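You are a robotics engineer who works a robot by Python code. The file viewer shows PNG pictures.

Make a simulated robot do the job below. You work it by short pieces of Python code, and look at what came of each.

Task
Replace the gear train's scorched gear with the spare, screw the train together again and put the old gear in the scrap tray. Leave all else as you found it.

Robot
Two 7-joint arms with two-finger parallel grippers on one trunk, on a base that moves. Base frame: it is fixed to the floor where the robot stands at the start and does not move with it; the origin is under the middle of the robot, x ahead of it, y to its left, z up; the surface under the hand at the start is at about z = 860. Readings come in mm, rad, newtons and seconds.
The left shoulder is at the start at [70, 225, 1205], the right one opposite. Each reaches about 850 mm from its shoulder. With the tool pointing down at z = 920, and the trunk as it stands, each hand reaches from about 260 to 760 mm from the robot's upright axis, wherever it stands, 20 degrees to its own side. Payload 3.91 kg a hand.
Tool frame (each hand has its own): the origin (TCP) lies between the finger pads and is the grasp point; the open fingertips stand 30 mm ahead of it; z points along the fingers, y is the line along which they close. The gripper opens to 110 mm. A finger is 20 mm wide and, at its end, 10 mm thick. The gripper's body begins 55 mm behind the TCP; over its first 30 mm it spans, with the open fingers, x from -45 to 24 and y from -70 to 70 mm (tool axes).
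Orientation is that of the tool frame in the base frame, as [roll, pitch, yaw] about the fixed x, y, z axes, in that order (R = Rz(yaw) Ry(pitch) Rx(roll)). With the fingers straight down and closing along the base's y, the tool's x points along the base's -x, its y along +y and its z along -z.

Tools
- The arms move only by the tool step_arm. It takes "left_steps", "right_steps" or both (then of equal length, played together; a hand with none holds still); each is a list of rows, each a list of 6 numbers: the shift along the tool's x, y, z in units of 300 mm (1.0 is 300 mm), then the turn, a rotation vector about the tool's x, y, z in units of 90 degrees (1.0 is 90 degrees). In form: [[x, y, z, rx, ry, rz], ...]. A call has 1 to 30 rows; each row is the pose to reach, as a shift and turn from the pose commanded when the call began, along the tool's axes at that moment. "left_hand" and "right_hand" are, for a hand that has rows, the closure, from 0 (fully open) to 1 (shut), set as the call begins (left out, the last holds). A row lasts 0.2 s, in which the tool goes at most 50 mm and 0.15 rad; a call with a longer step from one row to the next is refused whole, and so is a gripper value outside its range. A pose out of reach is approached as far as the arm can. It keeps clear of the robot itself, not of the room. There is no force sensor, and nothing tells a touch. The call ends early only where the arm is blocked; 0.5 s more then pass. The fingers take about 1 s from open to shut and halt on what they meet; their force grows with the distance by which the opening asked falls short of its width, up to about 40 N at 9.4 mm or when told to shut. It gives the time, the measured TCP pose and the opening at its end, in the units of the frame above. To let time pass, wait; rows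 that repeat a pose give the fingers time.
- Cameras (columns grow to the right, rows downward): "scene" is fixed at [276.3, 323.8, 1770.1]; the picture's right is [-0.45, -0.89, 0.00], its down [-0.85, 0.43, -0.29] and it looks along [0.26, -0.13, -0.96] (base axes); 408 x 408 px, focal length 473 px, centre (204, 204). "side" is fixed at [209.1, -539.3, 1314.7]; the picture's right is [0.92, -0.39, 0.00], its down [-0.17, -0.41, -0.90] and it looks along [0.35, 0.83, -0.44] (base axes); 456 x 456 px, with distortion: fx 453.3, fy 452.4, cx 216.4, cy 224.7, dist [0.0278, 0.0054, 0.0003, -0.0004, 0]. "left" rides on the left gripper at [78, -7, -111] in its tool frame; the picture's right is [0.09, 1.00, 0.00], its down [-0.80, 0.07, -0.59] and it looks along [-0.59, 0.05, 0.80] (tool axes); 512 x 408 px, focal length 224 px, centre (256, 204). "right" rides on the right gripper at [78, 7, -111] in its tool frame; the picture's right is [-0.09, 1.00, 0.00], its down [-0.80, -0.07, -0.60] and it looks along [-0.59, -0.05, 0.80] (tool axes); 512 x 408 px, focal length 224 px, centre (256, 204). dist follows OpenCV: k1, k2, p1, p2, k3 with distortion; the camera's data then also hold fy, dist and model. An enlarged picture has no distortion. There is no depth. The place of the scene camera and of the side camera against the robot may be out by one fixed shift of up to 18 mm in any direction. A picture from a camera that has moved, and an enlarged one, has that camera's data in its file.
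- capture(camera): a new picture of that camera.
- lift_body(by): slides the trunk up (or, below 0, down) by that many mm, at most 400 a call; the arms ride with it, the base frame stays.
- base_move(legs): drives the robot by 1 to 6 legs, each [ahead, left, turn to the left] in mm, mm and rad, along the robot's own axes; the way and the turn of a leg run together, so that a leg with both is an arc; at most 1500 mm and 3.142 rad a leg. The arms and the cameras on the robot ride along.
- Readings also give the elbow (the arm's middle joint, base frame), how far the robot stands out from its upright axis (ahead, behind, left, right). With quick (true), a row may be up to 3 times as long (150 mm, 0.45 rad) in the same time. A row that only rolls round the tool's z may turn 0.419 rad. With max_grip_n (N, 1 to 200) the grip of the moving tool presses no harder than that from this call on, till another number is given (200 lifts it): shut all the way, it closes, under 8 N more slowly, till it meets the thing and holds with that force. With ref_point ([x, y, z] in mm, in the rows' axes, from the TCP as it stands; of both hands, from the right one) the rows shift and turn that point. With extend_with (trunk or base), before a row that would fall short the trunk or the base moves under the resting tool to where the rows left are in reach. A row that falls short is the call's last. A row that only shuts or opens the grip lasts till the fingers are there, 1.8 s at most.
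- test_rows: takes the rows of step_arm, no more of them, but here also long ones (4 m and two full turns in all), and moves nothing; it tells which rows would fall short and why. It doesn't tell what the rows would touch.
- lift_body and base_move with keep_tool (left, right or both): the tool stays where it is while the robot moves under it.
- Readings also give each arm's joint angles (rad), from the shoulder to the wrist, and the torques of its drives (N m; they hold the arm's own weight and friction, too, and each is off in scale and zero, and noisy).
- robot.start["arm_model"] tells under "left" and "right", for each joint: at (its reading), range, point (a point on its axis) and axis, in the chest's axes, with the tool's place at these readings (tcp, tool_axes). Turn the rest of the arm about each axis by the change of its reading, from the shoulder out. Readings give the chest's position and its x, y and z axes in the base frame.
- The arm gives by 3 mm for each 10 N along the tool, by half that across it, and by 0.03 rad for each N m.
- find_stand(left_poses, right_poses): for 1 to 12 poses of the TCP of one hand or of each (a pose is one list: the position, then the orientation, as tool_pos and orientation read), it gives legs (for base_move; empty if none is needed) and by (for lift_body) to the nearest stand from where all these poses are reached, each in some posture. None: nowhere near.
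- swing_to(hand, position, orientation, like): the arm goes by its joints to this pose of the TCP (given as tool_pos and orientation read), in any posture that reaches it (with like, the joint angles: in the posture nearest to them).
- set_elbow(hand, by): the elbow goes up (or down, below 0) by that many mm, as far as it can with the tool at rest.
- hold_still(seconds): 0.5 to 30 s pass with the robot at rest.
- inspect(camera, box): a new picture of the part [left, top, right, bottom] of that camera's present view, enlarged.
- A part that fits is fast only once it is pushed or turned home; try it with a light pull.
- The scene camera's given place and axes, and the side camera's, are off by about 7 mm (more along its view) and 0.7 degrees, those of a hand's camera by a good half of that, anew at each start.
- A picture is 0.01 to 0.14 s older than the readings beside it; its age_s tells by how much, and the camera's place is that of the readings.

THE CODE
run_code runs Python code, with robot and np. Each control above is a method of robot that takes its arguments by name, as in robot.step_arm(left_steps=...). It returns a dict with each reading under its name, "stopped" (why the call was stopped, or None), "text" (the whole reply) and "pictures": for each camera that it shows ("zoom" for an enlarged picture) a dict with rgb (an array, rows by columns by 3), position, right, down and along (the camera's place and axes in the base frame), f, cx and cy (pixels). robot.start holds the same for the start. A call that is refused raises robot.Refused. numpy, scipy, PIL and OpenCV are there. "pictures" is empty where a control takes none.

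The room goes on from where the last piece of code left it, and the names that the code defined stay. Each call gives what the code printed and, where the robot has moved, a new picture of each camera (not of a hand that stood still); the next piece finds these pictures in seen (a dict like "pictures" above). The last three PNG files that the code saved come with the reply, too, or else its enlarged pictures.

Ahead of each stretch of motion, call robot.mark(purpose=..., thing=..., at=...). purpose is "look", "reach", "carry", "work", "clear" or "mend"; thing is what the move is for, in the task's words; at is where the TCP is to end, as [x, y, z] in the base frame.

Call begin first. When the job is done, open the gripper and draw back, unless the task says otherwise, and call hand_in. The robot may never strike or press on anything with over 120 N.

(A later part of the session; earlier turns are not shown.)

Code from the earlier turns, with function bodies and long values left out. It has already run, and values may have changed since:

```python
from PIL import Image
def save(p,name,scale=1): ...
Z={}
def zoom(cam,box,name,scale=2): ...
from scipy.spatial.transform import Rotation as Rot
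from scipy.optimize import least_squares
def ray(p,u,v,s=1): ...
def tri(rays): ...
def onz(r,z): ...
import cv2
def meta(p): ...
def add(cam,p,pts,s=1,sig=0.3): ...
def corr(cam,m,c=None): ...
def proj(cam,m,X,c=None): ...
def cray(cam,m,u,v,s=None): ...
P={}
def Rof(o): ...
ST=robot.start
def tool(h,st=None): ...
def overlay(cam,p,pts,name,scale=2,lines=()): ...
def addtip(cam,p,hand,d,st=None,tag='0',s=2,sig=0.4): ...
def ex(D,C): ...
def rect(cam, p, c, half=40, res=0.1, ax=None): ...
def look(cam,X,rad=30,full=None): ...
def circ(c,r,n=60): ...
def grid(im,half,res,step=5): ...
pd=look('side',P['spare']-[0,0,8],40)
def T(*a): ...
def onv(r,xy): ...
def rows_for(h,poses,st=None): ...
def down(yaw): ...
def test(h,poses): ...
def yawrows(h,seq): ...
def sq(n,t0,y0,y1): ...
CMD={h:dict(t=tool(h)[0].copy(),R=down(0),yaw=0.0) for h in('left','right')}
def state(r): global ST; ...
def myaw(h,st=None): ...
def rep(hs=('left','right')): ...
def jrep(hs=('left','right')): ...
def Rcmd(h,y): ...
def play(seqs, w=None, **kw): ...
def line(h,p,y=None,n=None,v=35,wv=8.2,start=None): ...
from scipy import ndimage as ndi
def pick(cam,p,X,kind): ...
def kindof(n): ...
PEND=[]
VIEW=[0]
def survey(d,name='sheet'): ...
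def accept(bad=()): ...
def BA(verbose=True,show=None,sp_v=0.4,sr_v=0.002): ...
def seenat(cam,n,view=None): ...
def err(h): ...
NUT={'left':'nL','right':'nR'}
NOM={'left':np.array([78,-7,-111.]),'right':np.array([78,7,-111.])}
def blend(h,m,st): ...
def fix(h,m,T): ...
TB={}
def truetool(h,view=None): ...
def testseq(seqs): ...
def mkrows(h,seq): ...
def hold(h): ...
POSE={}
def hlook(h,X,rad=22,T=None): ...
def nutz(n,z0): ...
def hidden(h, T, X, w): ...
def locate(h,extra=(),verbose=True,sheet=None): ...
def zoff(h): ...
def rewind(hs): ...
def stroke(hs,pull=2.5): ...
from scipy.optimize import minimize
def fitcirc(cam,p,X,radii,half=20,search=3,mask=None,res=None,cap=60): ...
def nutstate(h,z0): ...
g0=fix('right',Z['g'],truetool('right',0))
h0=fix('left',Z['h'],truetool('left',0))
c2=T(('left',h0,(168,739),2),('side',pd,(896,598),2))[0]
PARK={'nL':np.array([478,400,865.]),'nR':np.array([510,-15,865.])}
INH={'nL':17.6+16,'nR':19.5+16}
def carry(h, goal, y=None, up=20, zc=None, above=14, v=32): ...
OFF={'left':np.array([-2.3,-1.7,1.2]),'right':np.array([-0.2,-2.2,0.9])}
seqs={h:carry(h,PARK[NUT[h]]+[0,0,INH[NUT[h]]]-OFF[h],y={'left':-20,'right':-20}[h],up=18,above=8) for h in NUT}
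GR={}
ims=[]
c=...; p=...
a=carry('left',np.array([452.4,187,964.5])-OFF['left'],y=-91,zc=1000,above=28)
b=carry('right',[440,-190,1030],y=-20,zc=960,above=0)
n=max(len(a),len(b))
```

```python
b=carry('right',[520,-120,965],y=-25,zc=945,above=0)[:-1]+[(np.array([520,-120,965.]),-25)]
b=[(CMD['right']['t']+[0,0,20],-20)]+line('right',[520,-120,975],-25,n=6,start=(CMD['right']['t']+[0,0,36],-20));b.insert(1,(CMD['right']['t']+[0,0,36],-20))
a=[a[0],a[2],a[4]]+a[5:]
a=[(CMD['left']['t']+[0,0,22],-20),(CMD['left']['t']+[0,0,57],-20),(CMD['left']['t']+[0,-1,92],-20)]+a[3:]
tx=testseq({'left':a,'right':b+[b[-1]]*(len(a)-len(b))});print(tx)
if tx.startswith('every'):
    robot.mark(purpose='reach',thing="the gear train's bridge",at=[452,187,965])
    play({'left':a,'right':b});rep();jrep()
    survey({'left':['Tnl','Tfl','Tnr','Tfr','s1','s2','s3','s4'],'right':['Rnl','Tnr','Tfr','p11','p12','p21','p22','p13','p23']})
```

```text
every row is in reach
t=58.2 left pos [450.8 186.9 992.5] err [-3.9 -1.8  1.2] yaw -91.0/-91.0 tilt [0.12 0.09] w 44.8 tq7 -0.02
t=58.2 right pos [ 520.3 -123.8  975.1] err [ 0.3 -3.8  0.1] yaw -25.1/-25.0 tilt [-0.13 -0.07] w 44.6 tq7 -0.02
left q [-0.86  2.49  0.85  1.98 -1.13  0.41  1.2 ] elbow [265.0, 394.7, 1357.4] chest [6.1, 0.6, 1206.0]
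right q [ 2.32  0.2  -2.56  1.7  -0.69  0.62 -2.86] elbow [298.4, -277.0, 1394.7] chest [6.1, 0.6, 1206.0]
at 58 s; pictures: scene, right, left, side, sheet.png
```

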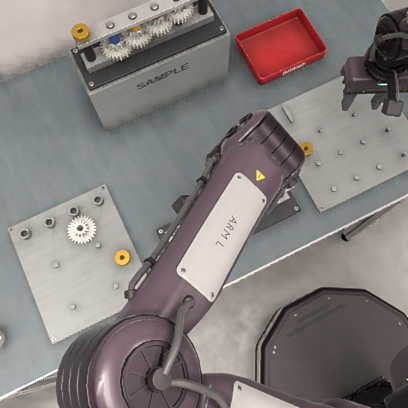

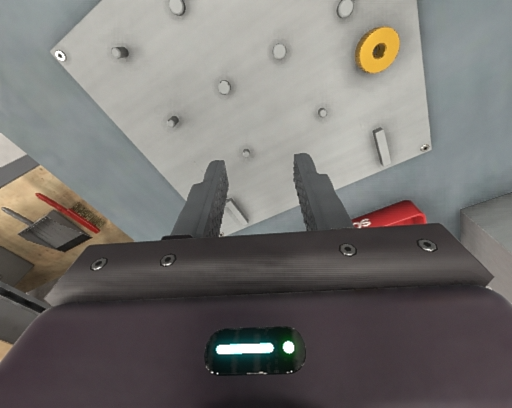

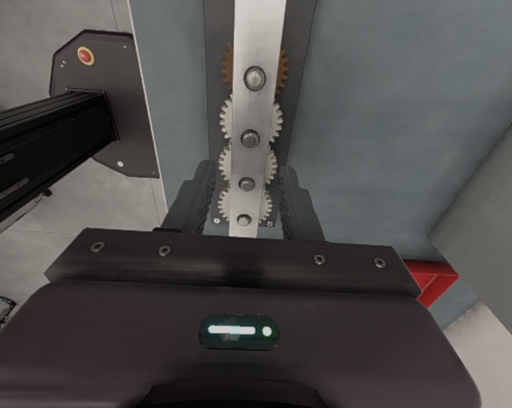

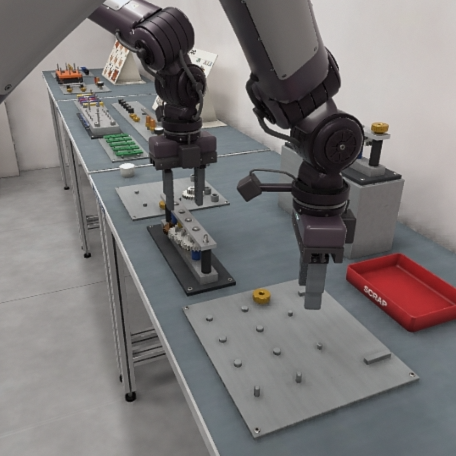

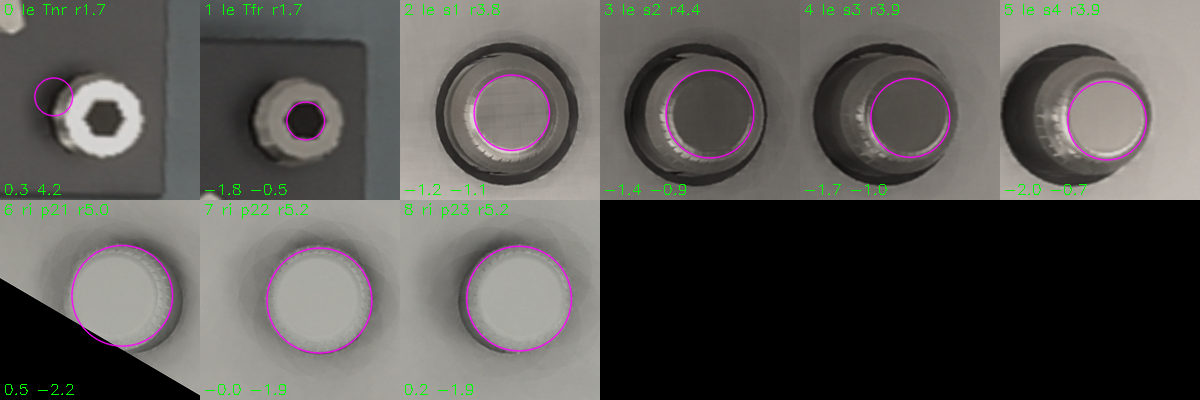

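```python
PEND.clear()
_pick=pick
def pick(cam,p,X,kind):
    if kind!='shaft': return _pick(cam,p,X,kind)
    half=10;res=.1;im=rect(cam,p,X,half,res);g=cv2.GaussianBlur(im.astype(np.float32),(0,0),1.3)
    gx=cv2.Sobel(g,cv2.CV_32F,1,0);gy=cv2.Sobel(g,cv2.CV_32F,0,1);an=np.linspace(0,2*np.pi,60,endpoint=False);ca,sa=np.cos(an),np.sin(an);r=3.85
    def score(q):
        co=[(q[1]+r*sa+half)/res-.5,(q[0]+r*ca+half)/res-.5]
        s=sum((ndi.map_coordinates(gx[...,c],co,order=1)*ca+ndi.map_coordinates(gy[...,c],co,order=1)*sa)**2 for c in range(3))
        return np.mean(np.minimum(np.sqrt(s),50)**.5)
    b=max((score((x,y)),x,y) for x in np.arange(-3,3.1,.25) for y in np.arange(-3,3.1,.25))
    c=minimize(lambda q:-score(q),b[1:],method='Nelder-Mead',options=dict(xatol=.02,fatol=1e-3,initial_simplex=np.array(b[1:])+np.vstack([np.zeros(2),.15*np.eye(2)]))).x
    im=im.copy();cv2.circle(im,(int((c[0]+half)/res*16),int((c[1]+half)/res*16)),int(r/res*16),(255,0,255),1,cv2.LINE_AA,4)
    return np.asarray(X)+[-c[1],-c[0],0],r,im
SH=['s1','s2','s3','s4']
locate('left',SH,sheet='o1')
for g in ([635,187],[615,187],[600,187],[555,50],[555,80],[555,115],[451,128],[635,300],[555,340]):
    print(g,testseq({'left':[(np.array([*g,1010.]),-91),(np.array([*g,890.]),-91)]})[:260])
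for y in (-25,-90,-150):
    print(y,testseq({'right':[(np.array([555,50,960.]),y),(np.array([555,50,891.]),y),(np.array([600,-30,960.]),y),(np.array([725,-80,950.]),y),(np.array([725,-80,895.]),y)]})[:300])
```

```text
loc left ['Tnr', 'Tfr', 's1', 's2', 's3', 's4'] true [452.24 187.61 993.09] -cmd [-2.46 -1.09  1.79] -read [1.44 0.71 0.59] maxres 11.9
[635, 187] left hand would fall short: row 1, 2 (row 1: joint 1, 2 at its end (1 is at the shoulder); short by 102.0 mm and 0.0 rad; another posture of the arm reaches the last pose; with extend_with the robot looks for a place from which the rows are in reach)
[615, 187] left hand would fall short: row 1, 2 (row 1: joint 1, 2 at its end (1 is at the shoulder); short by 83.0 mm and 0.0 rad; another posture of the arm reaches the last pose; with extend_with the robot looks for a place from which the rows are in reach)
[600, 187] left hand would fall short: row 1, 2 (row 1: joint 1, 2 at its end (1 is at the shoulder); short by 67.0 mm and 0.0 rad; another posture of the arm reaches the last pose; with extend_with the robot looks for a place from which the rows are in reach)
[555, 50] left hand would fall short: row 1, 2 (row 1: joint 1, 2 at its end (1 is at the shoulder); short by 119.0 mm and 0.0 rad; another posture of the arm reaches the last pose; with extend_with the robot looks for a place from which the rows are in reach)
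[555, 80] left hand would fall short: row 1, 2 (row 1: joint 1, 2 at its end (1 is at the shoulder); short by 95.0 mm and 0.0 rad; another posture of the arm reaches the last pose; with extend_with the robot looks for a place from which the rows are in reach)
[555, 115] left hand would fall short: row 1, 2 (row 1: joint 1, 2 at its end (1 is at the shoulder); short by 70.0 mm and 0.0 rad; another posture of the arm reaches the last pose; with extend_with the robot looks for a place from which the rows are in reach)
[451, 128] left hand would fall short: row 2 (row 2: joint 1, 2 at its end (1 is at the shoulder); short by 80.0 mm and 0.0 rad; another posture of the arm reaches the last pose; with extend_with the robot looks for a place from which the rows are in reach)
[635, 300] left hand would fall short: row 1, 2 (row 1: joint 1, 2 at its end (1 is at the shoulder); short by 54.0 mm and 0.0 rad; another posture of the arm reaches the last pose; with extend_with the robot looks for a place from which the rows are in reach)
[555, 340] every row is in reach
-25 right hand would fall short: row 4, 5 (row 4: joint 3, 7 at its end (1 is at the shoulder); short by 107.0 mm and 0.0 rad; no clear posture reaches the last pose from here; it does with the base 100.0 mm ahead and 0.0 to the left; it does with the tool turned by [0.175, -0.489, 0.0] rad about the ba
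-90 right hand would fall short: row 4, 5 (row 4: joint 3 at its end (1 is at the shoulder); short by 74.0 mm and 0.0 rad; no clear posture reaches the last pose from here; it does with the base 100.0 mm ahead and 0.0 to the left; it does with the tool turned by [0.367, -0.367, 0.0] rad about the base a
-150 right hand would fall short: row 4, 5 (row 4: joint 3 at its end (1 is at the shoulder); short by 71.0 mm and 0.0 rad; no clear posture reaches the last pose from here; it does with the base 100.0 mm ahead and 0.0 to the left; it does with the tool turned by [0.262, -0.454, 0.0] rad about the base a
at 58 s; pictures: scene, side, o1.png
```

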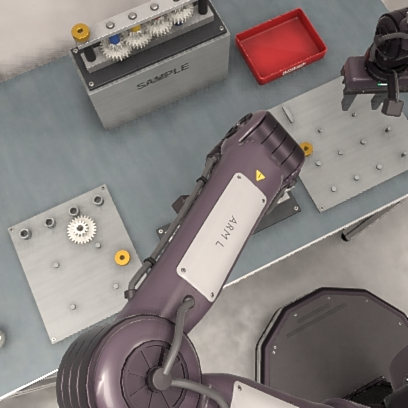

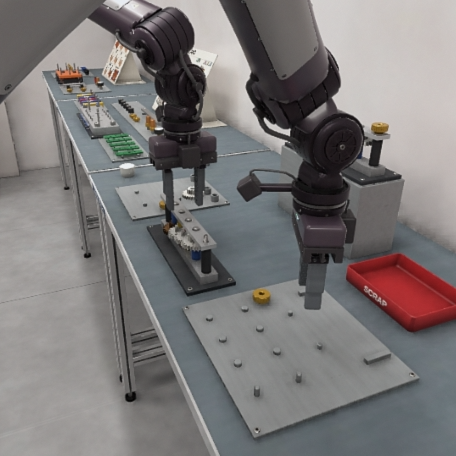

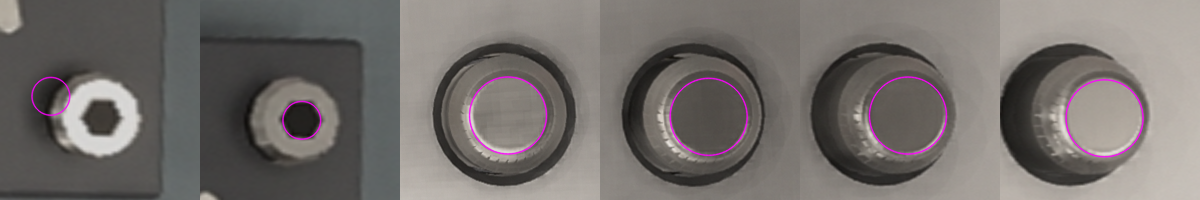

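```python
AM=robot.start['arm_model']
def fk(h,q,chest=None,heading=0):
    m=AM[h];R=np.eye(3);t=np.zeros(3);pts=[]
    for i in range(7):
        a=np.array(m['axis'][i]);a=a/np.linalg.norm(a);p=np.array(m['point'][i]);pts.append(R@p+t)
        Ri=Rot.from_rotvec(a*(q[i]-m['at'][i])).as_matrix();t=t+R@(p-Ri@p);R=R@Ri
    C=np.array(ST['chest position']) if chest is None else np.asarray(chest,float);Rc=Rot.from_euler('z',heading).as_matrix()
    return C+Rc@(R@np.array(m['tcp'])+t),Rc@R@np.array(m['tool_axes']).T,C+np.array(pts)@Rc.T
for h in NUT:
    t,R,pts=fk(h,ST[h+'_joint angles']);print(t,ST[h+'_tool_pos'],pts[3],ST[h+'_elbow'],np.degrees(Rot.from_matrix(R@tool(h)[1].T).as_rotvec()))
def ik(h,p,yaw,q0,chest=None,heading=0):
    lo,hi=np.array(AM[h]['range']).T;Rt=down(yaw)
    def res(q):
        t,R,_=fk(h,q,chest,heading);mg=np.minimum(q-lo,hi-q)
        return np.r_[(t-p),200*Rot.from_matrix(R@Rt.T).as_rotvec(),3*np.maximum(0,0.45-mg)**2*4]
    s=least_squares(res,np.clip(q0,lo+1e-3,hi-1e-3),bounds=(lo,hi),max_nfev=40)
    t,R,pts=fk(h,s.x,chest,heading);return s.x,np.linalg.norm(s.fun[:6]),np.minimum(s.x-lo,hi-s.x),pts[3]
qa=np.array(ST['left_joint angles']);qb=qa.copy();qb[0]+=np.pi;qb[1]=np.pi-qa[1];qb[2]-=np.pi
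print('B',qb,fk('left',qb)[0])
G=[[451,128,945],[451,128,1010],[453,247,915],[453,247,1010],[563,446,896],[555,115,891],[555,50,891],[635,187,891],[555,340,891],[437,432,896],[439,517,896]]
for nm,q0,ch,hd in (('A',qa,[5,2,1205],0),('B',qb,[5,2,1205],0),('A low',qa,[5,2,1105],0),('A low2',qa,[5,2,1020],0),('A fwd',qa,[85,2,1205],0),('A fwd low',qa,[85,2,1105],0)):
    out=[]
    for g in G:
        q,e,mg,el=ik('left',np.array(g,float),-91,q0,ch,hd);out.append(f'{mg.min():.2f}j{mg.argmin()+1}' if e<1 else f'X{e:.0f}')
    print(nm,out)
```

```text
[450.41 184.53 998.62] [450.8, 186.9, 992.5] [ 268.2   391.64 1360.49] [265.0, 394.7, 1357.4] [ 0.13 -0.54 -0.03]
[ 518.48 -125.77  979.9 ] [520.3, -123.8, 975.1] [ 300.6  -276.59 1395.07] [298.4, -277.0, 1394.7] [ 0.14 -0.51 -0.06]
B [ 2.28  0.65 -2.29  1.98 -1.13  0.41  1.2 ] [450.27 184.58 998.58]
A ['X5', '0.00j2', '0.17j2', '0.21j2', '0.04j1', 'X63', 'X95', 'X72', '0.04j1', '0.42j1', '0.40j1']
B ['0.37j5', '0.36j3', '0.30j5', '0.23j5', '0.28j5', '0.38j5', '0.39j5', '0.32j5', '0.31j5', '0.19j5', '0.18j5']
A low ['0.00j2', 'X5', '0.21j2', '0.12j2', '0.14j2', 'X41', 'X73', 'X52', '0.12j2', '0.37j2', '0.38j2']
A low2 ['X8', 'X22', '0.13j2', '0.00j2', '0.04j2', 'X39', 'X69', 'X51', '0.05j2', '0.25j2', '0.25j2']
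A fwd ['0.03j2', '0.08j2', '0.29j4', '0.24j4', '0.27j1', 'X33', 'X69', 'X32', '0.21j1', '0.45j5', '0.43j5']
A fwd low ['0.08j2', '0.06j2', '0.24j4', '0.21j2', '0.32j2', 'X12', 'X46', 'X11', '0.29j2', '0.39j2', '0.40j2']
at 58 s; pictures: none, as the robot has not moved
```

```python
for pa,pb in (([452,187,1075],[452,187,1075]),([430,300,1075],[452,187,1075]),([400,400,1075],[400,400,1075]),([400,400,1075],[452,187,1075])):
    q1,e1,m1,el1=ik('left',np.array(pa,float),-91,qa);q2,e2,m2,el2=ik('left',np.array(pb,float),-91,qb)
    print(pa,pb,q1,q2,e1,e2,el1,el2)
    for f in (.25,.5,.75):
        t,R,pts=fk('left',q1+(q2-q1)*f);print('   ',t,R[:,2],pts[3])
print(robot.find_stand(left_poses=[[451,128,945,np.pi,0,np.pi/2],[555,50,891,np.pi,0,np.pi/2],[635,187,891,np.pi,0,np.pi/2],[563,446,896,np.pi,0,np.pi/2]]))
for ch,hd in (([5,-60,1205],0),([5,-100,1205],0),([5,2,1205],-0.2),([5,2,1205],-0.35),([60,-60,1205],0),([5,-60,1150],0)):
    out=[]
    for g in G:
        q,e,mg,el=ik('left',np.array(g,float),-91,qa,ch,hd);out.append(f'{mg.min():.2f}j{mg.argmin()+1}' if e<1 else f'X{e:.0f}')
    print(ch,hd,out)
```

```text
[452, 187, 1075] [452, 187, 1075] [-0.73  2.48  0.94  1.93 -1.29  0.57  1.12] [ 2.48  0.62 -2.3   1.94 -1.2   0.62  1.15] 0.0973930360519935 0.007610892821510363 [ 246.1   393.81 1383.02] [ 237.94  384.38 1398.92]
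    [ 428.33  387.59 1111.8 ] [ 0.21 -0.2  -0.96] [  82.69  492.38 1340.02]
    [ 435.49  307.71 1052.59] [ 0.19 -0.63 -0.75] [  96.67  522.67 1207.41]
    [ 436.67  139.88 1054.55] [-0.1  -0.61 -0.78] [ 229.04  478.83 1225.94]
[430, 300, 1075] [452, 187, 1075] [-0.4   2.33  0.49  2.   -1.21  0.61  0.87] [ 2.48  0.62 -2.3   1.94 -1.2   0.62  1.15] 0.0204623614301285 0.007610892821510363 [ 171.06  432.66 1398.43] [ 237.94  384.38 1398.92]
    [ 403.25  381.   1066.91] [ 0.18 -0.36 -0.92] [  60.65  507.46 1303.56]
    [ 427.52  261.5  1035.75] [ 0.1  -0.69 -0.72] [ 116.35  520.21 1196.15]
    [ 426.85  131.8  1046.09] [-0.14 -0.57 -0.81] [ 236.5   472.82 1238.63]
[400, 400, 1075] [400, 400, 1075] [-0.11  2.29  0.07  1.98 -1.18  0.62  0.58] [ 2.68  1.11 -2.57  1.89 -1.47  0.4   0.56] 0.00921272112440212 39.90210469236044 [ 113.09  446.97 1403.29] [ 150.73  486.73 1328.  ]
    [ 355.75  454.91 1041.75] [ 0.15 -0.26 -0.95] [  22.61  500.56 1311.25]
    [380.21 380.5  991.33] [ 0.12 -0.49 -0.86] [  54.53  522.88 1219.26]
    [414.89 317.29 997.38] [ 0.   -0.41 -0.91] [ 136.94  515.8  1228.7 ]
[400, 400, 1075] [452, 187, 1075] [-0.11  2.29  0.07  1.98 -1.18  0.62  0.58] [ 2.48  0.62 -2.3   1.94 -1.2   0.62  1.15] 0.00921272112440212 0.007610892821510363 [ 113.09  446.97 1403.29] [ 237.94  384.38 1398.92]
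    [ 384.15  396.31 1032.27] [ 0.16 -0.42 -0.89] [  45.92  512.15 1284.94]
    [ 421.37  254.26 1015.51] [ 0.04 -0.69 -0.72] [ 124.15  518.95 1196.1 ]
    [ 426.11  140.72 1036.02] [-0.15 -0.54 -0.83] [ 236.79  471.08 1249.04]
{'stopped': None, 'text': 'legs: [[75.0, 0.0, 0.0]]\nby: 0.0', 'legs': [[75.0, 0.0, 0.0]], 'by': 0.0, 'pictures': {}}
[5, -60, 1205] 0 ['0.09j2', '0.12j2', '0.27j1', '0.28j2', '0.01j1', 'X36', 'X64', 'X54', '0.06j1', '0.41j1', '0.37j1']
[5, -100, 1205] 0 ['0.17j2', '0.19j2', '0.32j1', '0.30j2', 'X3', 'X21', 'X46', 'X45', '0.06j1', '0.40j1', '0.30j1']
[5, 2, 1205] -0.2 ['0.19j2', '0.22j2', '0.43j4', '0.35j2', '0.31j1', 'X4', 'X35', 'X13', '0.28j1', '0.44j5', '0.44j5']
[5, 2, 1205] -0.35 ['0.30j4', '0.28j4', '0.34j4', '0.28j4', '0.45j5', '0.15j1', '0.03j2', '0.11j1', '0.44j5', '0.51j2', '0.54j2']
[60, -60, 1205] 0 ['0.17j2', '0.20j2', '0.40j1', '0.34j2', '0.18j1', 'X13', 'X43', 'X23', '0.20j1', '0.45j5', '0.44j5']
[5, -60, 1150] 0 ['0.12j2', '0.09j2', '0.31j2', '0.22j2', '0.10j2', 'X22', 'X49', 'X40', '0.14j2', '0.44j2', '0.43j5']
at 58 s; pictures: scene, side
```

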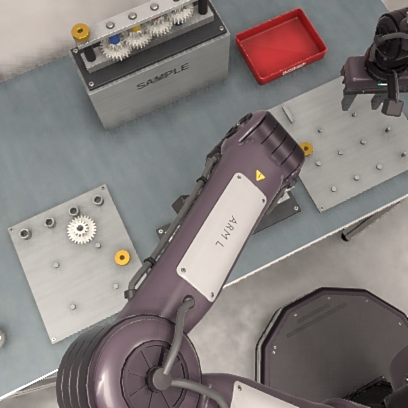

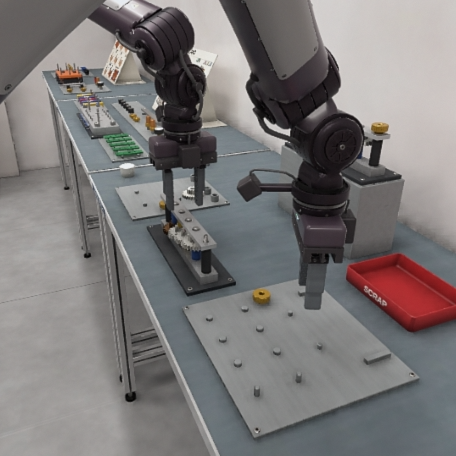

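```python
robot.mark(purpose='reach',thing="the gear train's bridge (in an arm posture that reaches the whole train)",at=[452,187,1055])
play({'left':line('left',[445,235,1060],-91,n=3)})
goal=np.array([452.4,187,1055.]);q2,_,_,_=ik('left',goal,-91,qb)
ori=Rot.from_matrix(down(-91)).as_euler('xyz')
r=state(robot.swing_to(hand='left',position=[float(a) for a in goal],orientation=[float(a) for a in ori],like=[float(a) for a in q2]))
CMD['left']=dict(t=goal.copy(),R=down(-91),yaw=-91.0);rep();jrep();print(r['text'])
for g in ([635,187],[555,50],[555,115],[451,128],[555,340],[563,446],[477,399]):
    print(g,testseq({'left':[(np.array([*g,1010.]),-91),(np.array([*g,890.]),-91)]})[:260])
```

```text
t=65.7 left pos [ 452.4  186.8 1055.4] err [ 0.  -0.2  0.4] yaw -91.1/-91.0 tilt [0.23 0.2 ] w 44.8 tq7 -0.07
t=65.7 right pos [ 518.8 -123.2  975.7] err [-1.2 -3.2  0.7] yaw -25.1/-25.0 tilt [-0.02 -0.12] w 44.6 tq7 -0.04
left q [ 2.43  0.63 -2.27  1.95 -1.22  0.56  1.16] elbow [243.1, 386.6, 1382.3] chest [4.2, 1.6, 1203.7]
right q [ 2.32  0.2  -2.56  1.7  -0.7   0.63 -2.86] elbow [296.2, -272.1, 1392.1] chest [4.2, 1.6, 1203.7]
t: 65.7
left_tool_pos: [452.4, 186.8, 1055.4]
left_orientation: [-3.138, -0.004, 1.552]
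left_grip_width: 44.8
left_joint angles: [2.426, 0.634, -2.265, 1.95, -1.215, 0.564, 1.162]
left_joint torques: [13.79, -2.78, 6.47, -3.48, 0.02, 0.23, -0.07]
left_elbow: [243.1, 386.6, 1382.3]
right_tool_pos: [518.8, -123.2, 975.7]
right_orientation: [3.141, 0.002, 2.704]
right_grip_width: 44.6
right_joint angles: [2.32, 0.201, -2.557, 1.702, -0.696, 0.627, -2.862]
right_joint torques: [23.2, 1.93, 4.61, -4.47, -0.08, 0.07, -0.04]
right_elbow: [296.2, -272.1, 1392.1]
trunk travel left (down, up): [-700.0, 240.0]
robot x, y, heading: [3.3, 2.8, 0.003]
stands out: [567.0, 265.0, 468.0, 343.0]
chest position: [4.2, 1.6, 1203.7]
chest axes: [[1.0, 0.0, -0.0043], [0.0, 1.0, -0.0004], [0.0043, 0.0004, 1.0]]
[635, 187] every row is in reach
[555, 50] every row is in reach
[555, 115] every row is in reach
[451, 128] every row is in reach
[555, 340] every row is in reach
[563, 446] every row is in reach
[477, 399] every row is in reach
at 66 s; pictures: scene, left, side
```

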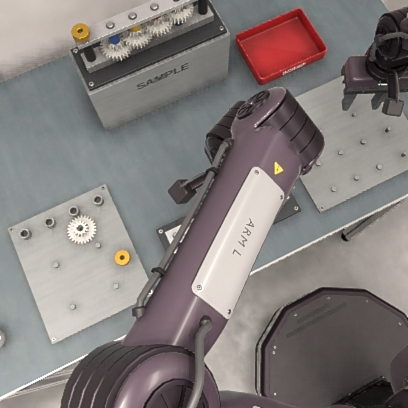

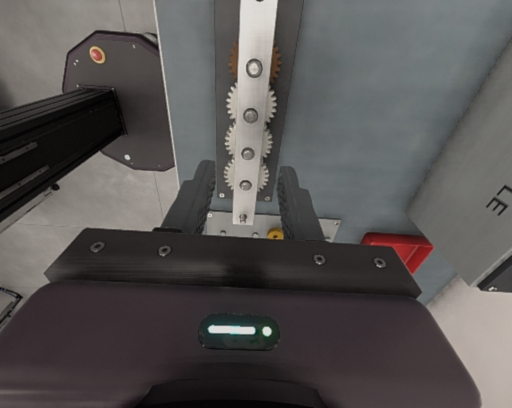

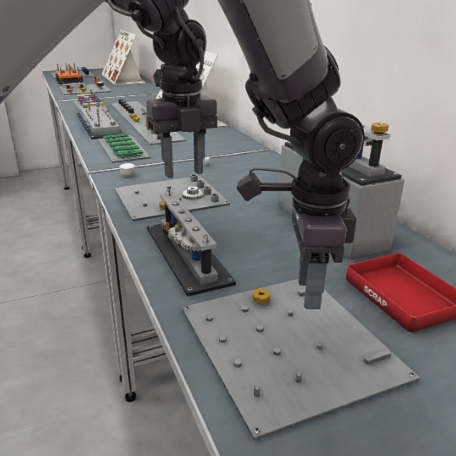

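```python
_pick2=pick
def pick(cam,p,X,kind):
    if kind!='screw': return _pick2(cam,p,X,kind)
    half=9;res=.09;im=rect(cam,p,X,half,res);gray=cv2.GaussianBlur(im.astype(np.float32),(0,0),1.5).mean(2);a=(np.arange(200)+.5)*res-half
    gb=cv2.GaussianBlur(gray,(0,0),0.4/res)
    sh=np.array([ndi.shift(gb,(2.5/res*np.sin(t),2.5/res*np.cos(t)),order=1,mode='nearest') for t in np.arange(8)*np.pi/4])
    sc=np.sort(sh,0)[:2].mean(0)-cv2.GaussianBlur(gray,(0,0),0.7/res);sc[(a[None,:]**2+a[:,None]**2)>5**2]=-99
    iy,ix=np.unravel_index(sc.argmax(),sc.shape);c=np.array([a[ix],a[iy]]);an=np.linspace(0,6.283,48)
    for it in range(4):
        m=((a[None,:]-c[0])**2+(a[:,None]-c[1])**2)<2.4**2
        lo=gray[m].min();hi=np.percentile(ndi.map_coordinates(gray,[(c[1]+2.6*np.sin(an)+half)/res-.5,(c[0]+2.6*np.cos(an)+half)/res-.5],order=1,mode='nearest'),30)
        wgt=np.clip((lo+0.6*(hi-lo)-gray)/(0.3*(hi-lo)+1e-6),0,1)*m
        c=np.array([(wgt*a[None,:]).sum(),(wgt*a[:,None]).sum()])/max(wgt.sum(),1e-6)
    im=im.copy();cv2.circle(im,(int((c[0]+half)/res*16),int((c[1]+half)/res*16)),int(1.7/res*16),(255,0,255),1,cv2.LINE_AA,4)
    return np.asarray(X)+[-c[1],-c[0],0],1.7,im
def record(d,name='sheet'):
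    # survey with blended hand poses, kept for the fit
    survey(d,name)
    for h in NOM:
        os_=[o for o in PEND if o['cam']==h]
        if os_:
            TB[(h,VIEW[0])]=blend(h,os_[0]['m'],ST)
            for o in os_: o['m']=fix(h,o['m'],TB[(h,VIEW[0])])
record({'left':['Tnr','Tfr','s1','s2','s3','s4','Rnl']});accept()
robot.mark(purpose='reach',thing="the gear train's bridge",at=[452,187,965])
play({'left':line('left',[452.4,187.1,982],-91,n=3)});rep(['left'])
locate('left',SH,sheet='o1');
```

```text
t=66.9 left pos [452.2 185.5 982.2] err [-0.2 -1.6  0.2] yaw -90.9/-91.0 tilt [-0.06 -0.03] w 44.8 tq7 -0.13
  loc left ['s1', 's2', 's3'] true [452.15 186.93 982.03] -cmd [-0.25 -0.17  0.03] -read [-0.05  1.43 -0.17] maxres 0.5
at 67 s; pictures: scene, left, side, sheet.png, o1.png
```

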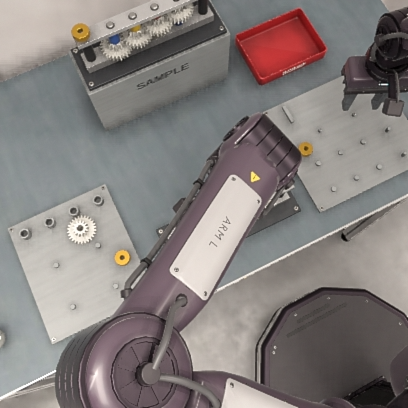

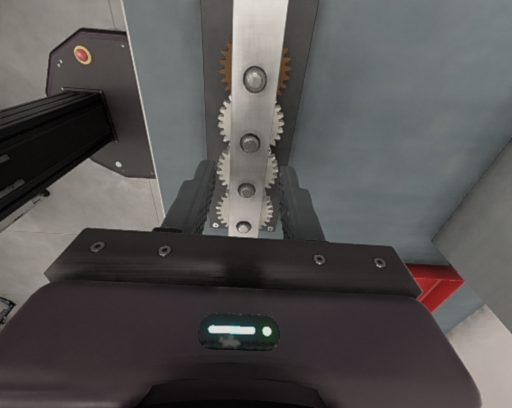

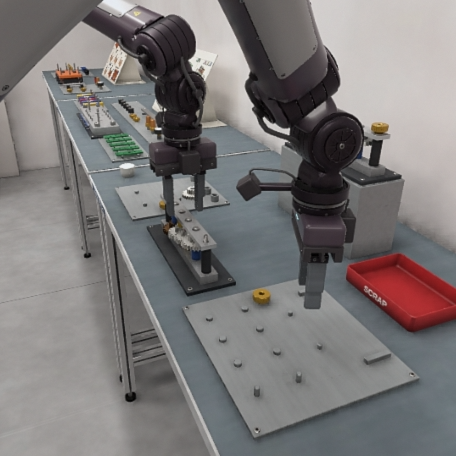

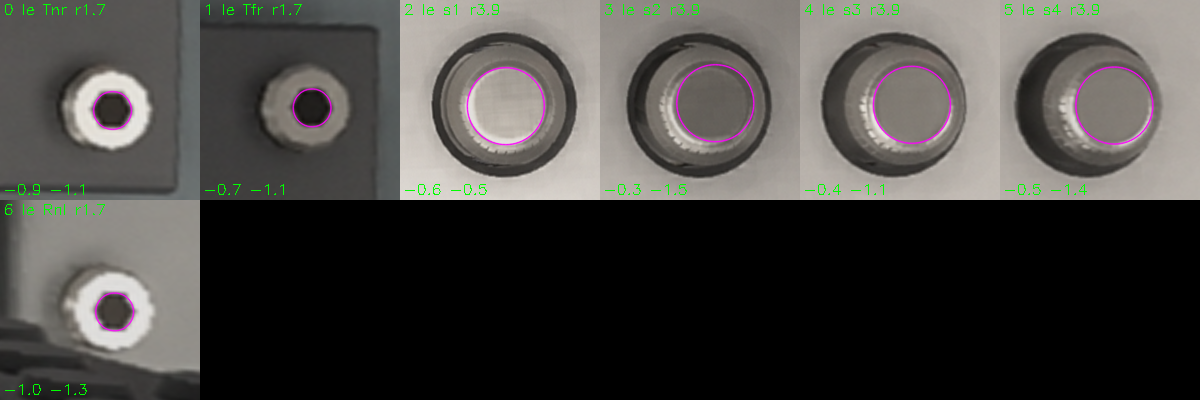

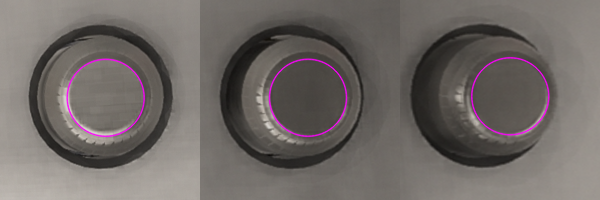

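```python
def hidden(h,T,X,w):
    t,R=T;m=fix(h,dict(f=223.8,cx=256,cy=204),T)
    u,v=proj(h,m,X)
    if v>(232+(u-256)*(0.035 if h=='left' else -0.045))-4: return True
    o=R.T@(corr(h,m)[0]-t);x=R.T@(np.asarray(X)-t)
    s=o+(x-o)*np.linspace(0,1,300)[:,None]
    fin=(s[:,2]>-55)&(s[:,2]<32)&(np.abs(s[:,0])<12)&(np.abs(s[:,1])>w/2-1.5)&(np.abs(s[:,1])<w/2+16)
    return fin.any()
L='left'
def off(h=L): return POSE[h][0]-CMD[h]['t']
def goto(p,n=None,y=None,w=None,h=L,**kw):
    # p is where the true TCP is to end
    return play({h:line(h,np.asarray(p,float)-off(h),y,n=n)},w=None if w is None else {h:w},**kw)
goto([452.35,187.1,965.3],n=2)
play({L:hold(L)},w={L:0});rep([L]);T_=locate(L,SH)
GR['bridge']=dict(cmd=CMD[L]['t'].copy(),true=T_[0].copy(),R=T_[1].copy())
pb0=look('side',[452,187,935],60);save(pb0,'o1.png',2)
```

```text
t=68.8 left pos [452.  187.7 965.6] err [-0.6   0.43  0.33] yaw -90.9/-91.0 tilt [-0.06 -0.03] w 27.2 tq7 -0.02
  loc left ['s1', 's2', 's3'] true [453.05 188.14 965.52] -cmd [0.45 0.87 0.25] -read [ 1.05  0.44 -0.08] maxres 0.5
at 69 s; pictures: scene, left, side, o1.png
```

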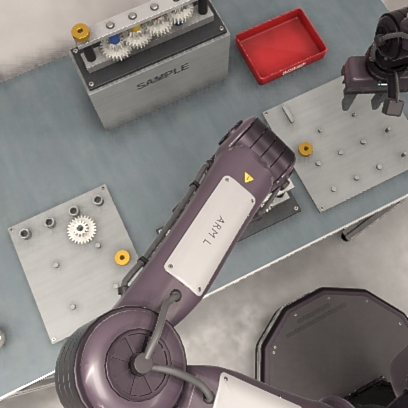

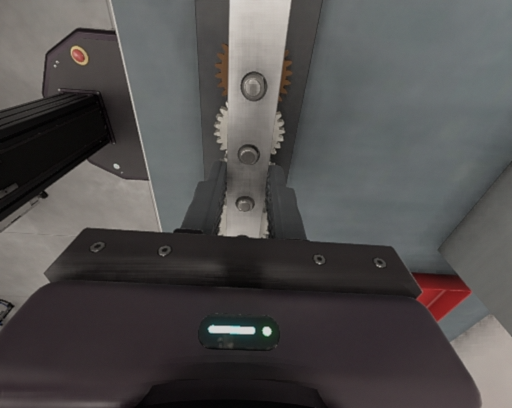

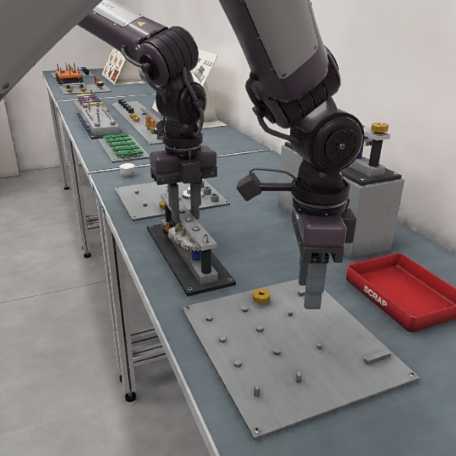

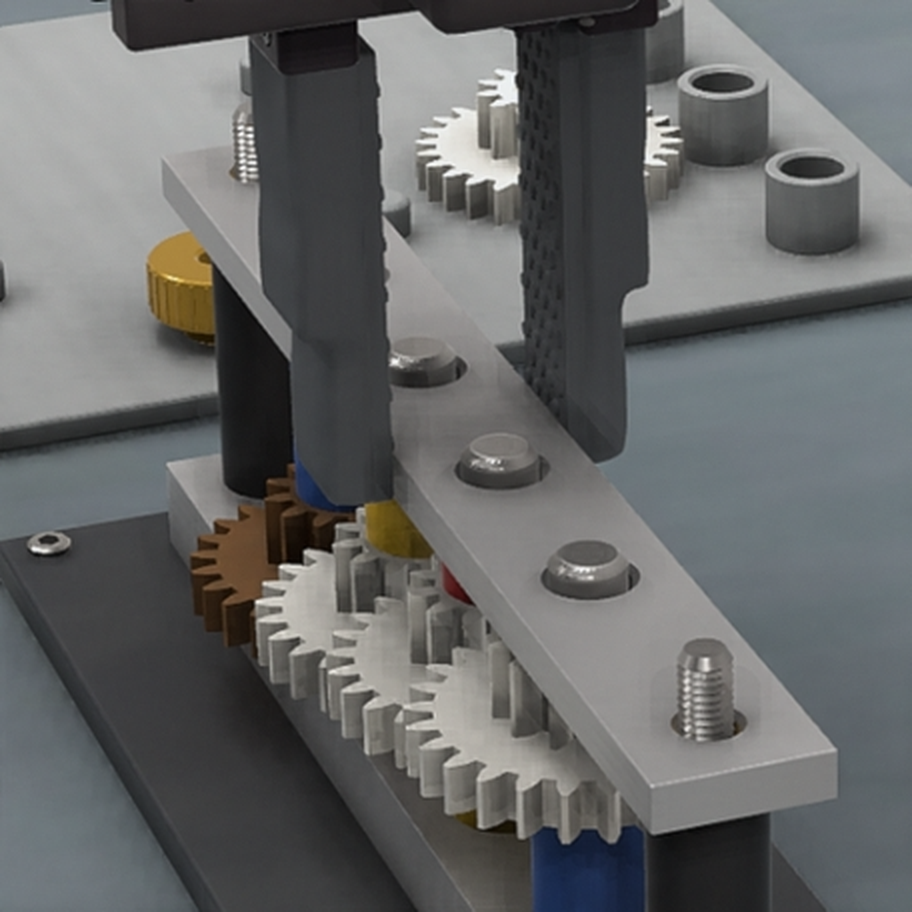

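```python
robot.mark(purpose='carry',thing="the gear train's bridge (to the free table)",at=[632,187,891])
c=CMD[L]['t']+[-0.5,-0.2,0]
play({L:[(c+[0,0,z],-91) for z in(4,10,17,25,34)]});rep([L])
save(look('side',[452,187,945],95),'o1.png',2)
```

```text
t=70.3 left pos [452.8 186.5 999.8] err [ 0.7  -0.57  0.53] yaw -90.9/-91.0 tilt [-0.06  0.09] w 27.2 tq7 -0.07
at 70 s; pictures: scene, left, side, o1.png
```

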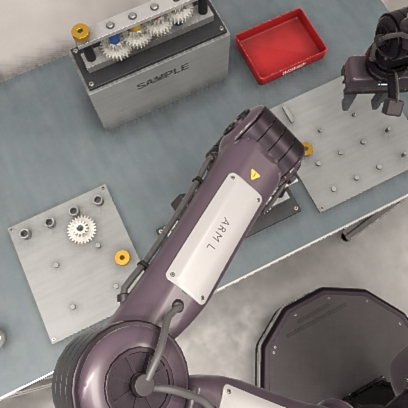

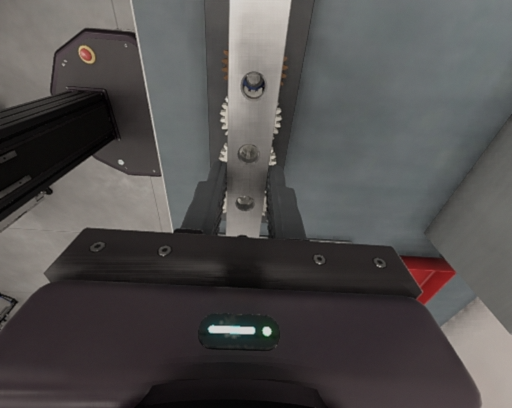

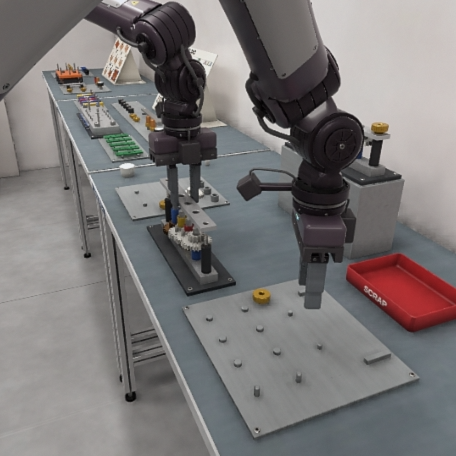

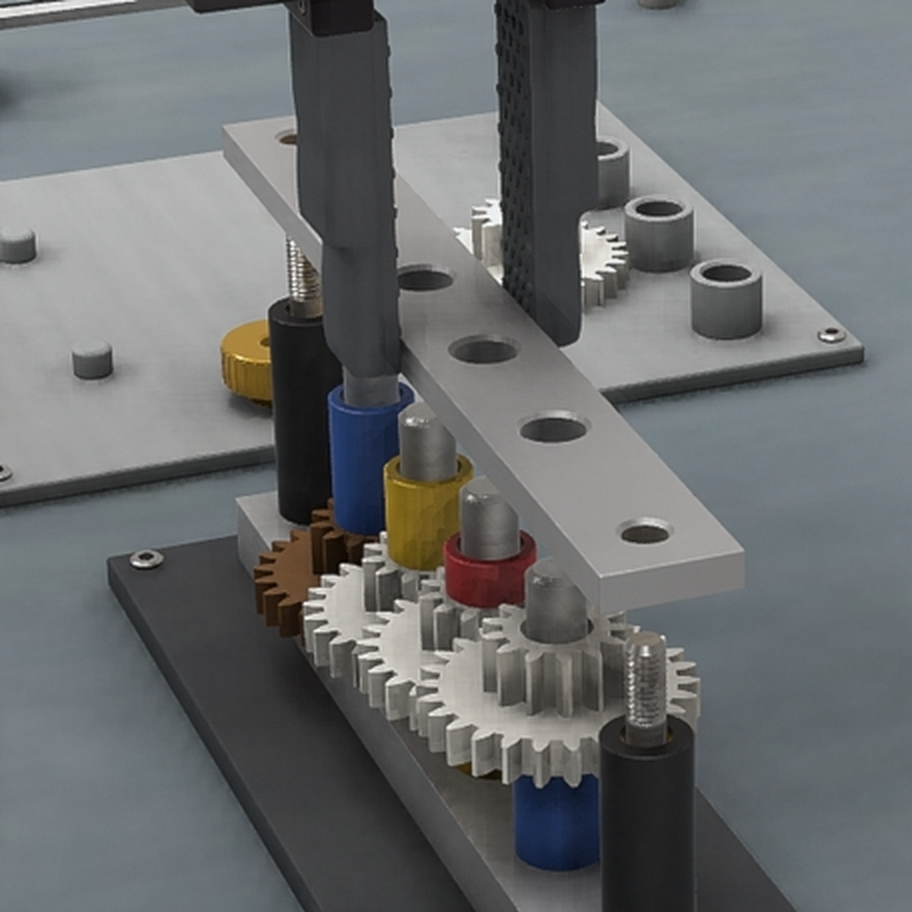

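```python
def arc(h,goal,y=None,zc=None,above=0,v=36,vup=22,slow=None,w0=0.35):
    """rise straight to zc (if below), cross on a rounded path, sink straight to `above` over goal"""
    a=CMD[h]['t'];y0=CMD[h]['yaw'];y=y0 if y is None else y;b=np.asarray(goal,float)+[0,0,above]
    za,zb=zc if isinstance(zc,tuple) else (zc,zc)
    p1=np.array([*a[:2],max(za,a[2])]);p2=np.array([*b[:2],max(zb,b[2])]);D=np.linalg.norm((p2-p1)[:2])
    s=np.linspace(0,1,60)[:,None];k=min(20,D*w0);top=max(p1[2],p2[2])+k
    c1=np.array([*p1[:2],top if p1[2]>=p2[2] else p2[2]+k*.5]);c2=np.array([*p2[:2],top if p2[2]>=p1[2] else p1[2]+k*.5])
    arch=(1-s)**3*p1+3*s*(1-s)**2*c1+3*s*s*(1-s)*c2+s**3*p2
    pts=np.vstack([a,arch,b]);dl=np.linalg.norm(np.diff(pts,axis=0),axis=1)+1e-9;Ls=np.r_[0,np.cumsum(dl)];La,Lb=Ls[1],Ls[-2]
    va=min(v,(Lb-La)/(abs(y-y0)/7.8+1e-6));prof=va*np.clip(0.55+2.2*np.minimum(s[1:,0],1-s[1:,0]),0,1)
    tt=np.r_[0,np.cumsum(dl/np.r_[vup,prof,v*0.8])];n=int(np.ceil(tt[-1]));out=[]
    for f in np.arange(1,n+1)/n:
        l=np.interp(f*tt[-1],tt,Ls)
        out.append((np.array([np.interp(l,Ls,pts[:,i]) for i in range(3)]),y0+(y-y0)*np.clip((l-La)/(Lb-La+1e-9),0,1)))
    return out
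PARK['bridge']=np.array([628,187,891.0])
s=arc(L,PARK['bridge'],zc=(1000,960),above=12)+[(PARK['bridge']+[0,0,4],-91),(PARK['bridge'],-91)]
print(np.array([[*p,y] for p,y in s]));tx=testseq({L:s});print(tx)
if tx.startswith('every'):
    play({L:s});rep([L]);jrep([L]);locate(L)
    save(look('side',[628,187,875],95),'o1.png',2)
```

```text
[[ 478.69  187.06 1009.15  -91.  ]
 [ 514.38  187.04 1008.93  -91.  ]
 [ 549.83  187.03 1004.71  -91.  ]
 [ 584.52  187.02  996.35  -91.  ]
 [ 615.87  187.    980.99  -91.  ]
 [ 627.99  187.    960.1   -91.  ]
 [ 628.    187.    931.58  -91.  ]
 [ 628.    187.    903.    -91.  ]
 [ 628.    187.    895.    -91.  ]
 [ 628.    187.    891.    -91.  ]]
every row is in reach
t=73.1 left pos [627.8 186.2 891.5] err [-0.2 -0.8  0.5] yaw -90.9/-91.0 tilt [-0.06  0.09] w 27.2 tq7 -0.04
left q [ 1.74  0.27 -2.19  0.97 -1.17  0.45  0.72] elbow [359.3, 291.3, 1243.4] chest [6.9, 0.3, 1203.9]
  loc left [] true [627.96 185.76 891.64] -cmd [-0.04 -1.24  0.64] -read [ 0.16 -0.44  0.14] maxres 0.0
at 73 s; pictures: scene, left, side, o1.png
```

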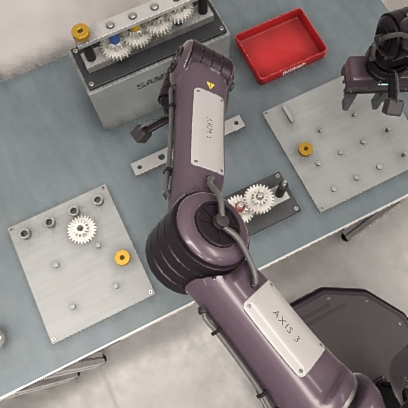

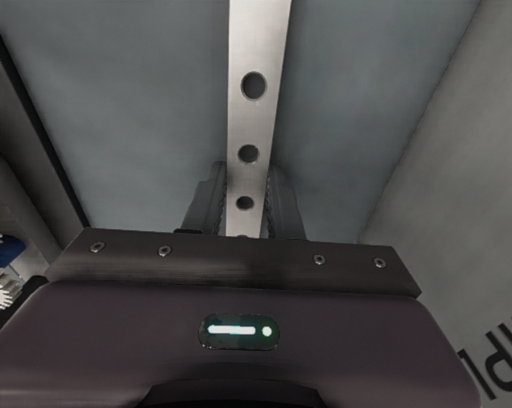

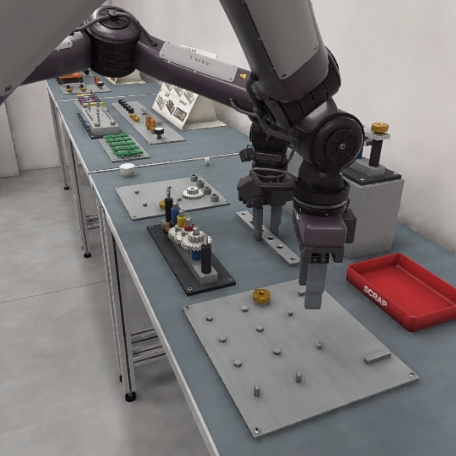

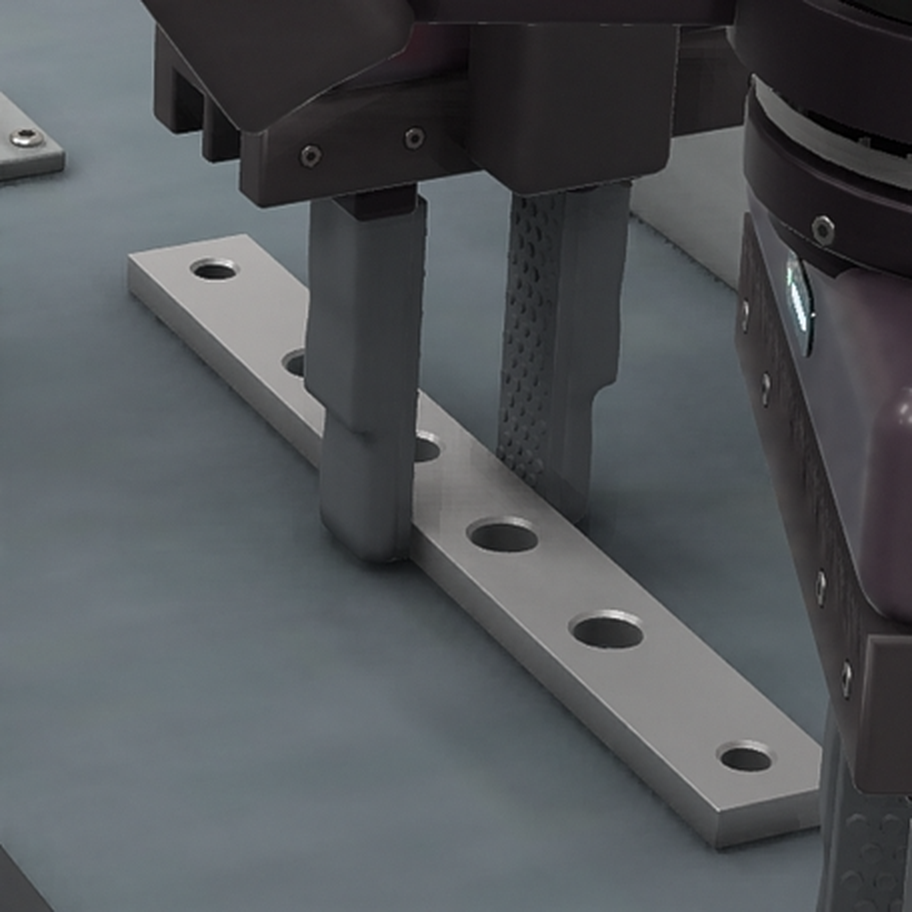

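```python
GR['bridge_park']=dict(cmd=CMD[L]['t'].copy(),true=POSE[L][0].copy())
def at(n,z): return np.array([P[n][0],P[n][1],z])
p=look('side',[452,187,915],50);Z['open_side']=p
overlay('side',p,[],'o1',2,[circ(at('s1',933),9),circ(at('s1',903),9),circ(at('s2',933),9),circ(at('s2',913),9),circ(at('s3',933),9),circ(at('s3',923),9),circ(at('s4',933),15),circ(at('s4',921),28),circ(at('s4',913),28),circ(at('s4',883),9)])
p=look('scene',[452,150,925],55);Z['open_scene']=p;save(p,'o2.png',2)
```

```text
at 73 s; pictures: o1.png, o2.png
```

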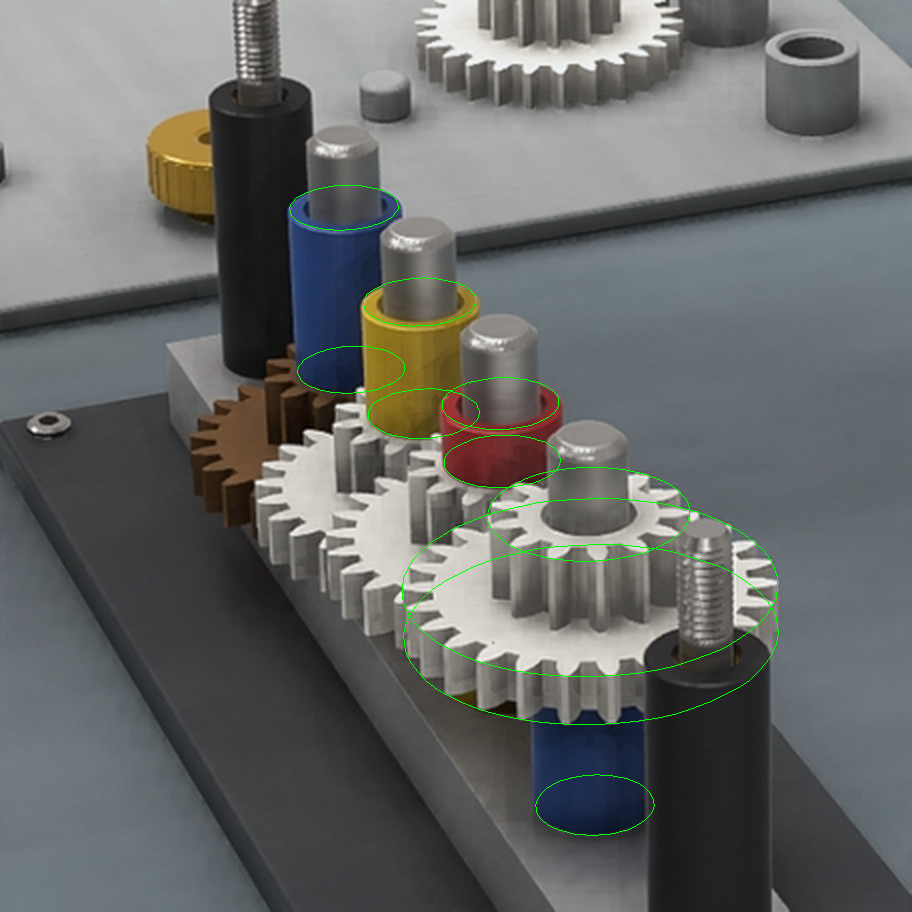

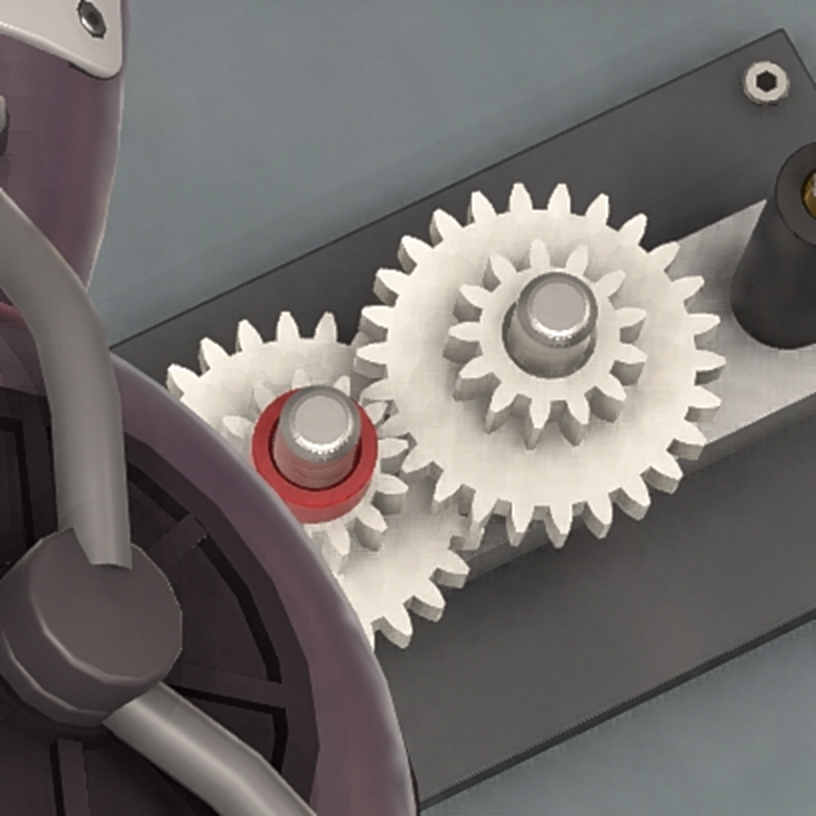

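```python
robot.mark(purpose='clear',thing="the gear train's bridge",at=[628,187,930])
play({L:hold(L)},w={L:37});rep([L])
robot.mark(purpose='reach',thing='the red spacer',at=[452,167.5,954.5])
g=at('s3',954.6)
s=arc(L,g,zc=(925,985),above=12,vup=30)+[(g+[0,0,4],-91),(g,-91)]
print(np.array([[*p,y] for p,y in s]))
play({L:s});rep([L]);locate(L,SH,sheet='o2')
save(look('side',[452,187,925],50),'o1.png',2)
```

```text
t=73.8 left pos [627.3 186.2 891.8] err [-0.7 -0.8  0.8] yaw -90.9/-91.0 tilt [-0.06  0.09] w 37.1 tq7 -0.08
[[628.   187.   918.   -91.  ]
 [624.96 186.66 940.19 -91.  ]
 [607.17 184.7  962.04 -91.  ]
 [578.99 181.58 977.49 -91.  ]
 [548.23 178.18 986.97 -91.  ]
 [516.51 174.67 992.4  -91.  ]
 [484.37 171.12 994.06 -91.  ]
 [455.5  167.92 989.37 -91.  ]
 [452.   167.54 966.6  -91.  ]
 [452.   167.54 958.6  -91.  ]
 [452.   167.54 954.6  -91.  ]]
t=76.6 left pos [451.9 168.  955. ] err [-0.1   0.46  0.4 ] yaw -91.1/-91.0 tilt [-0.05  0.15] w 37.1 tq7 -0.07
  loc left ['s1', 's2', 's3'] true [451.81 168.91 954.91] -cmd [-0.19  1.38  0.31] -read [-0.09  0.91 -0.09] maxres 1.6
at 77 s; pictures: scene, left, side, o2.png, o1.png
```

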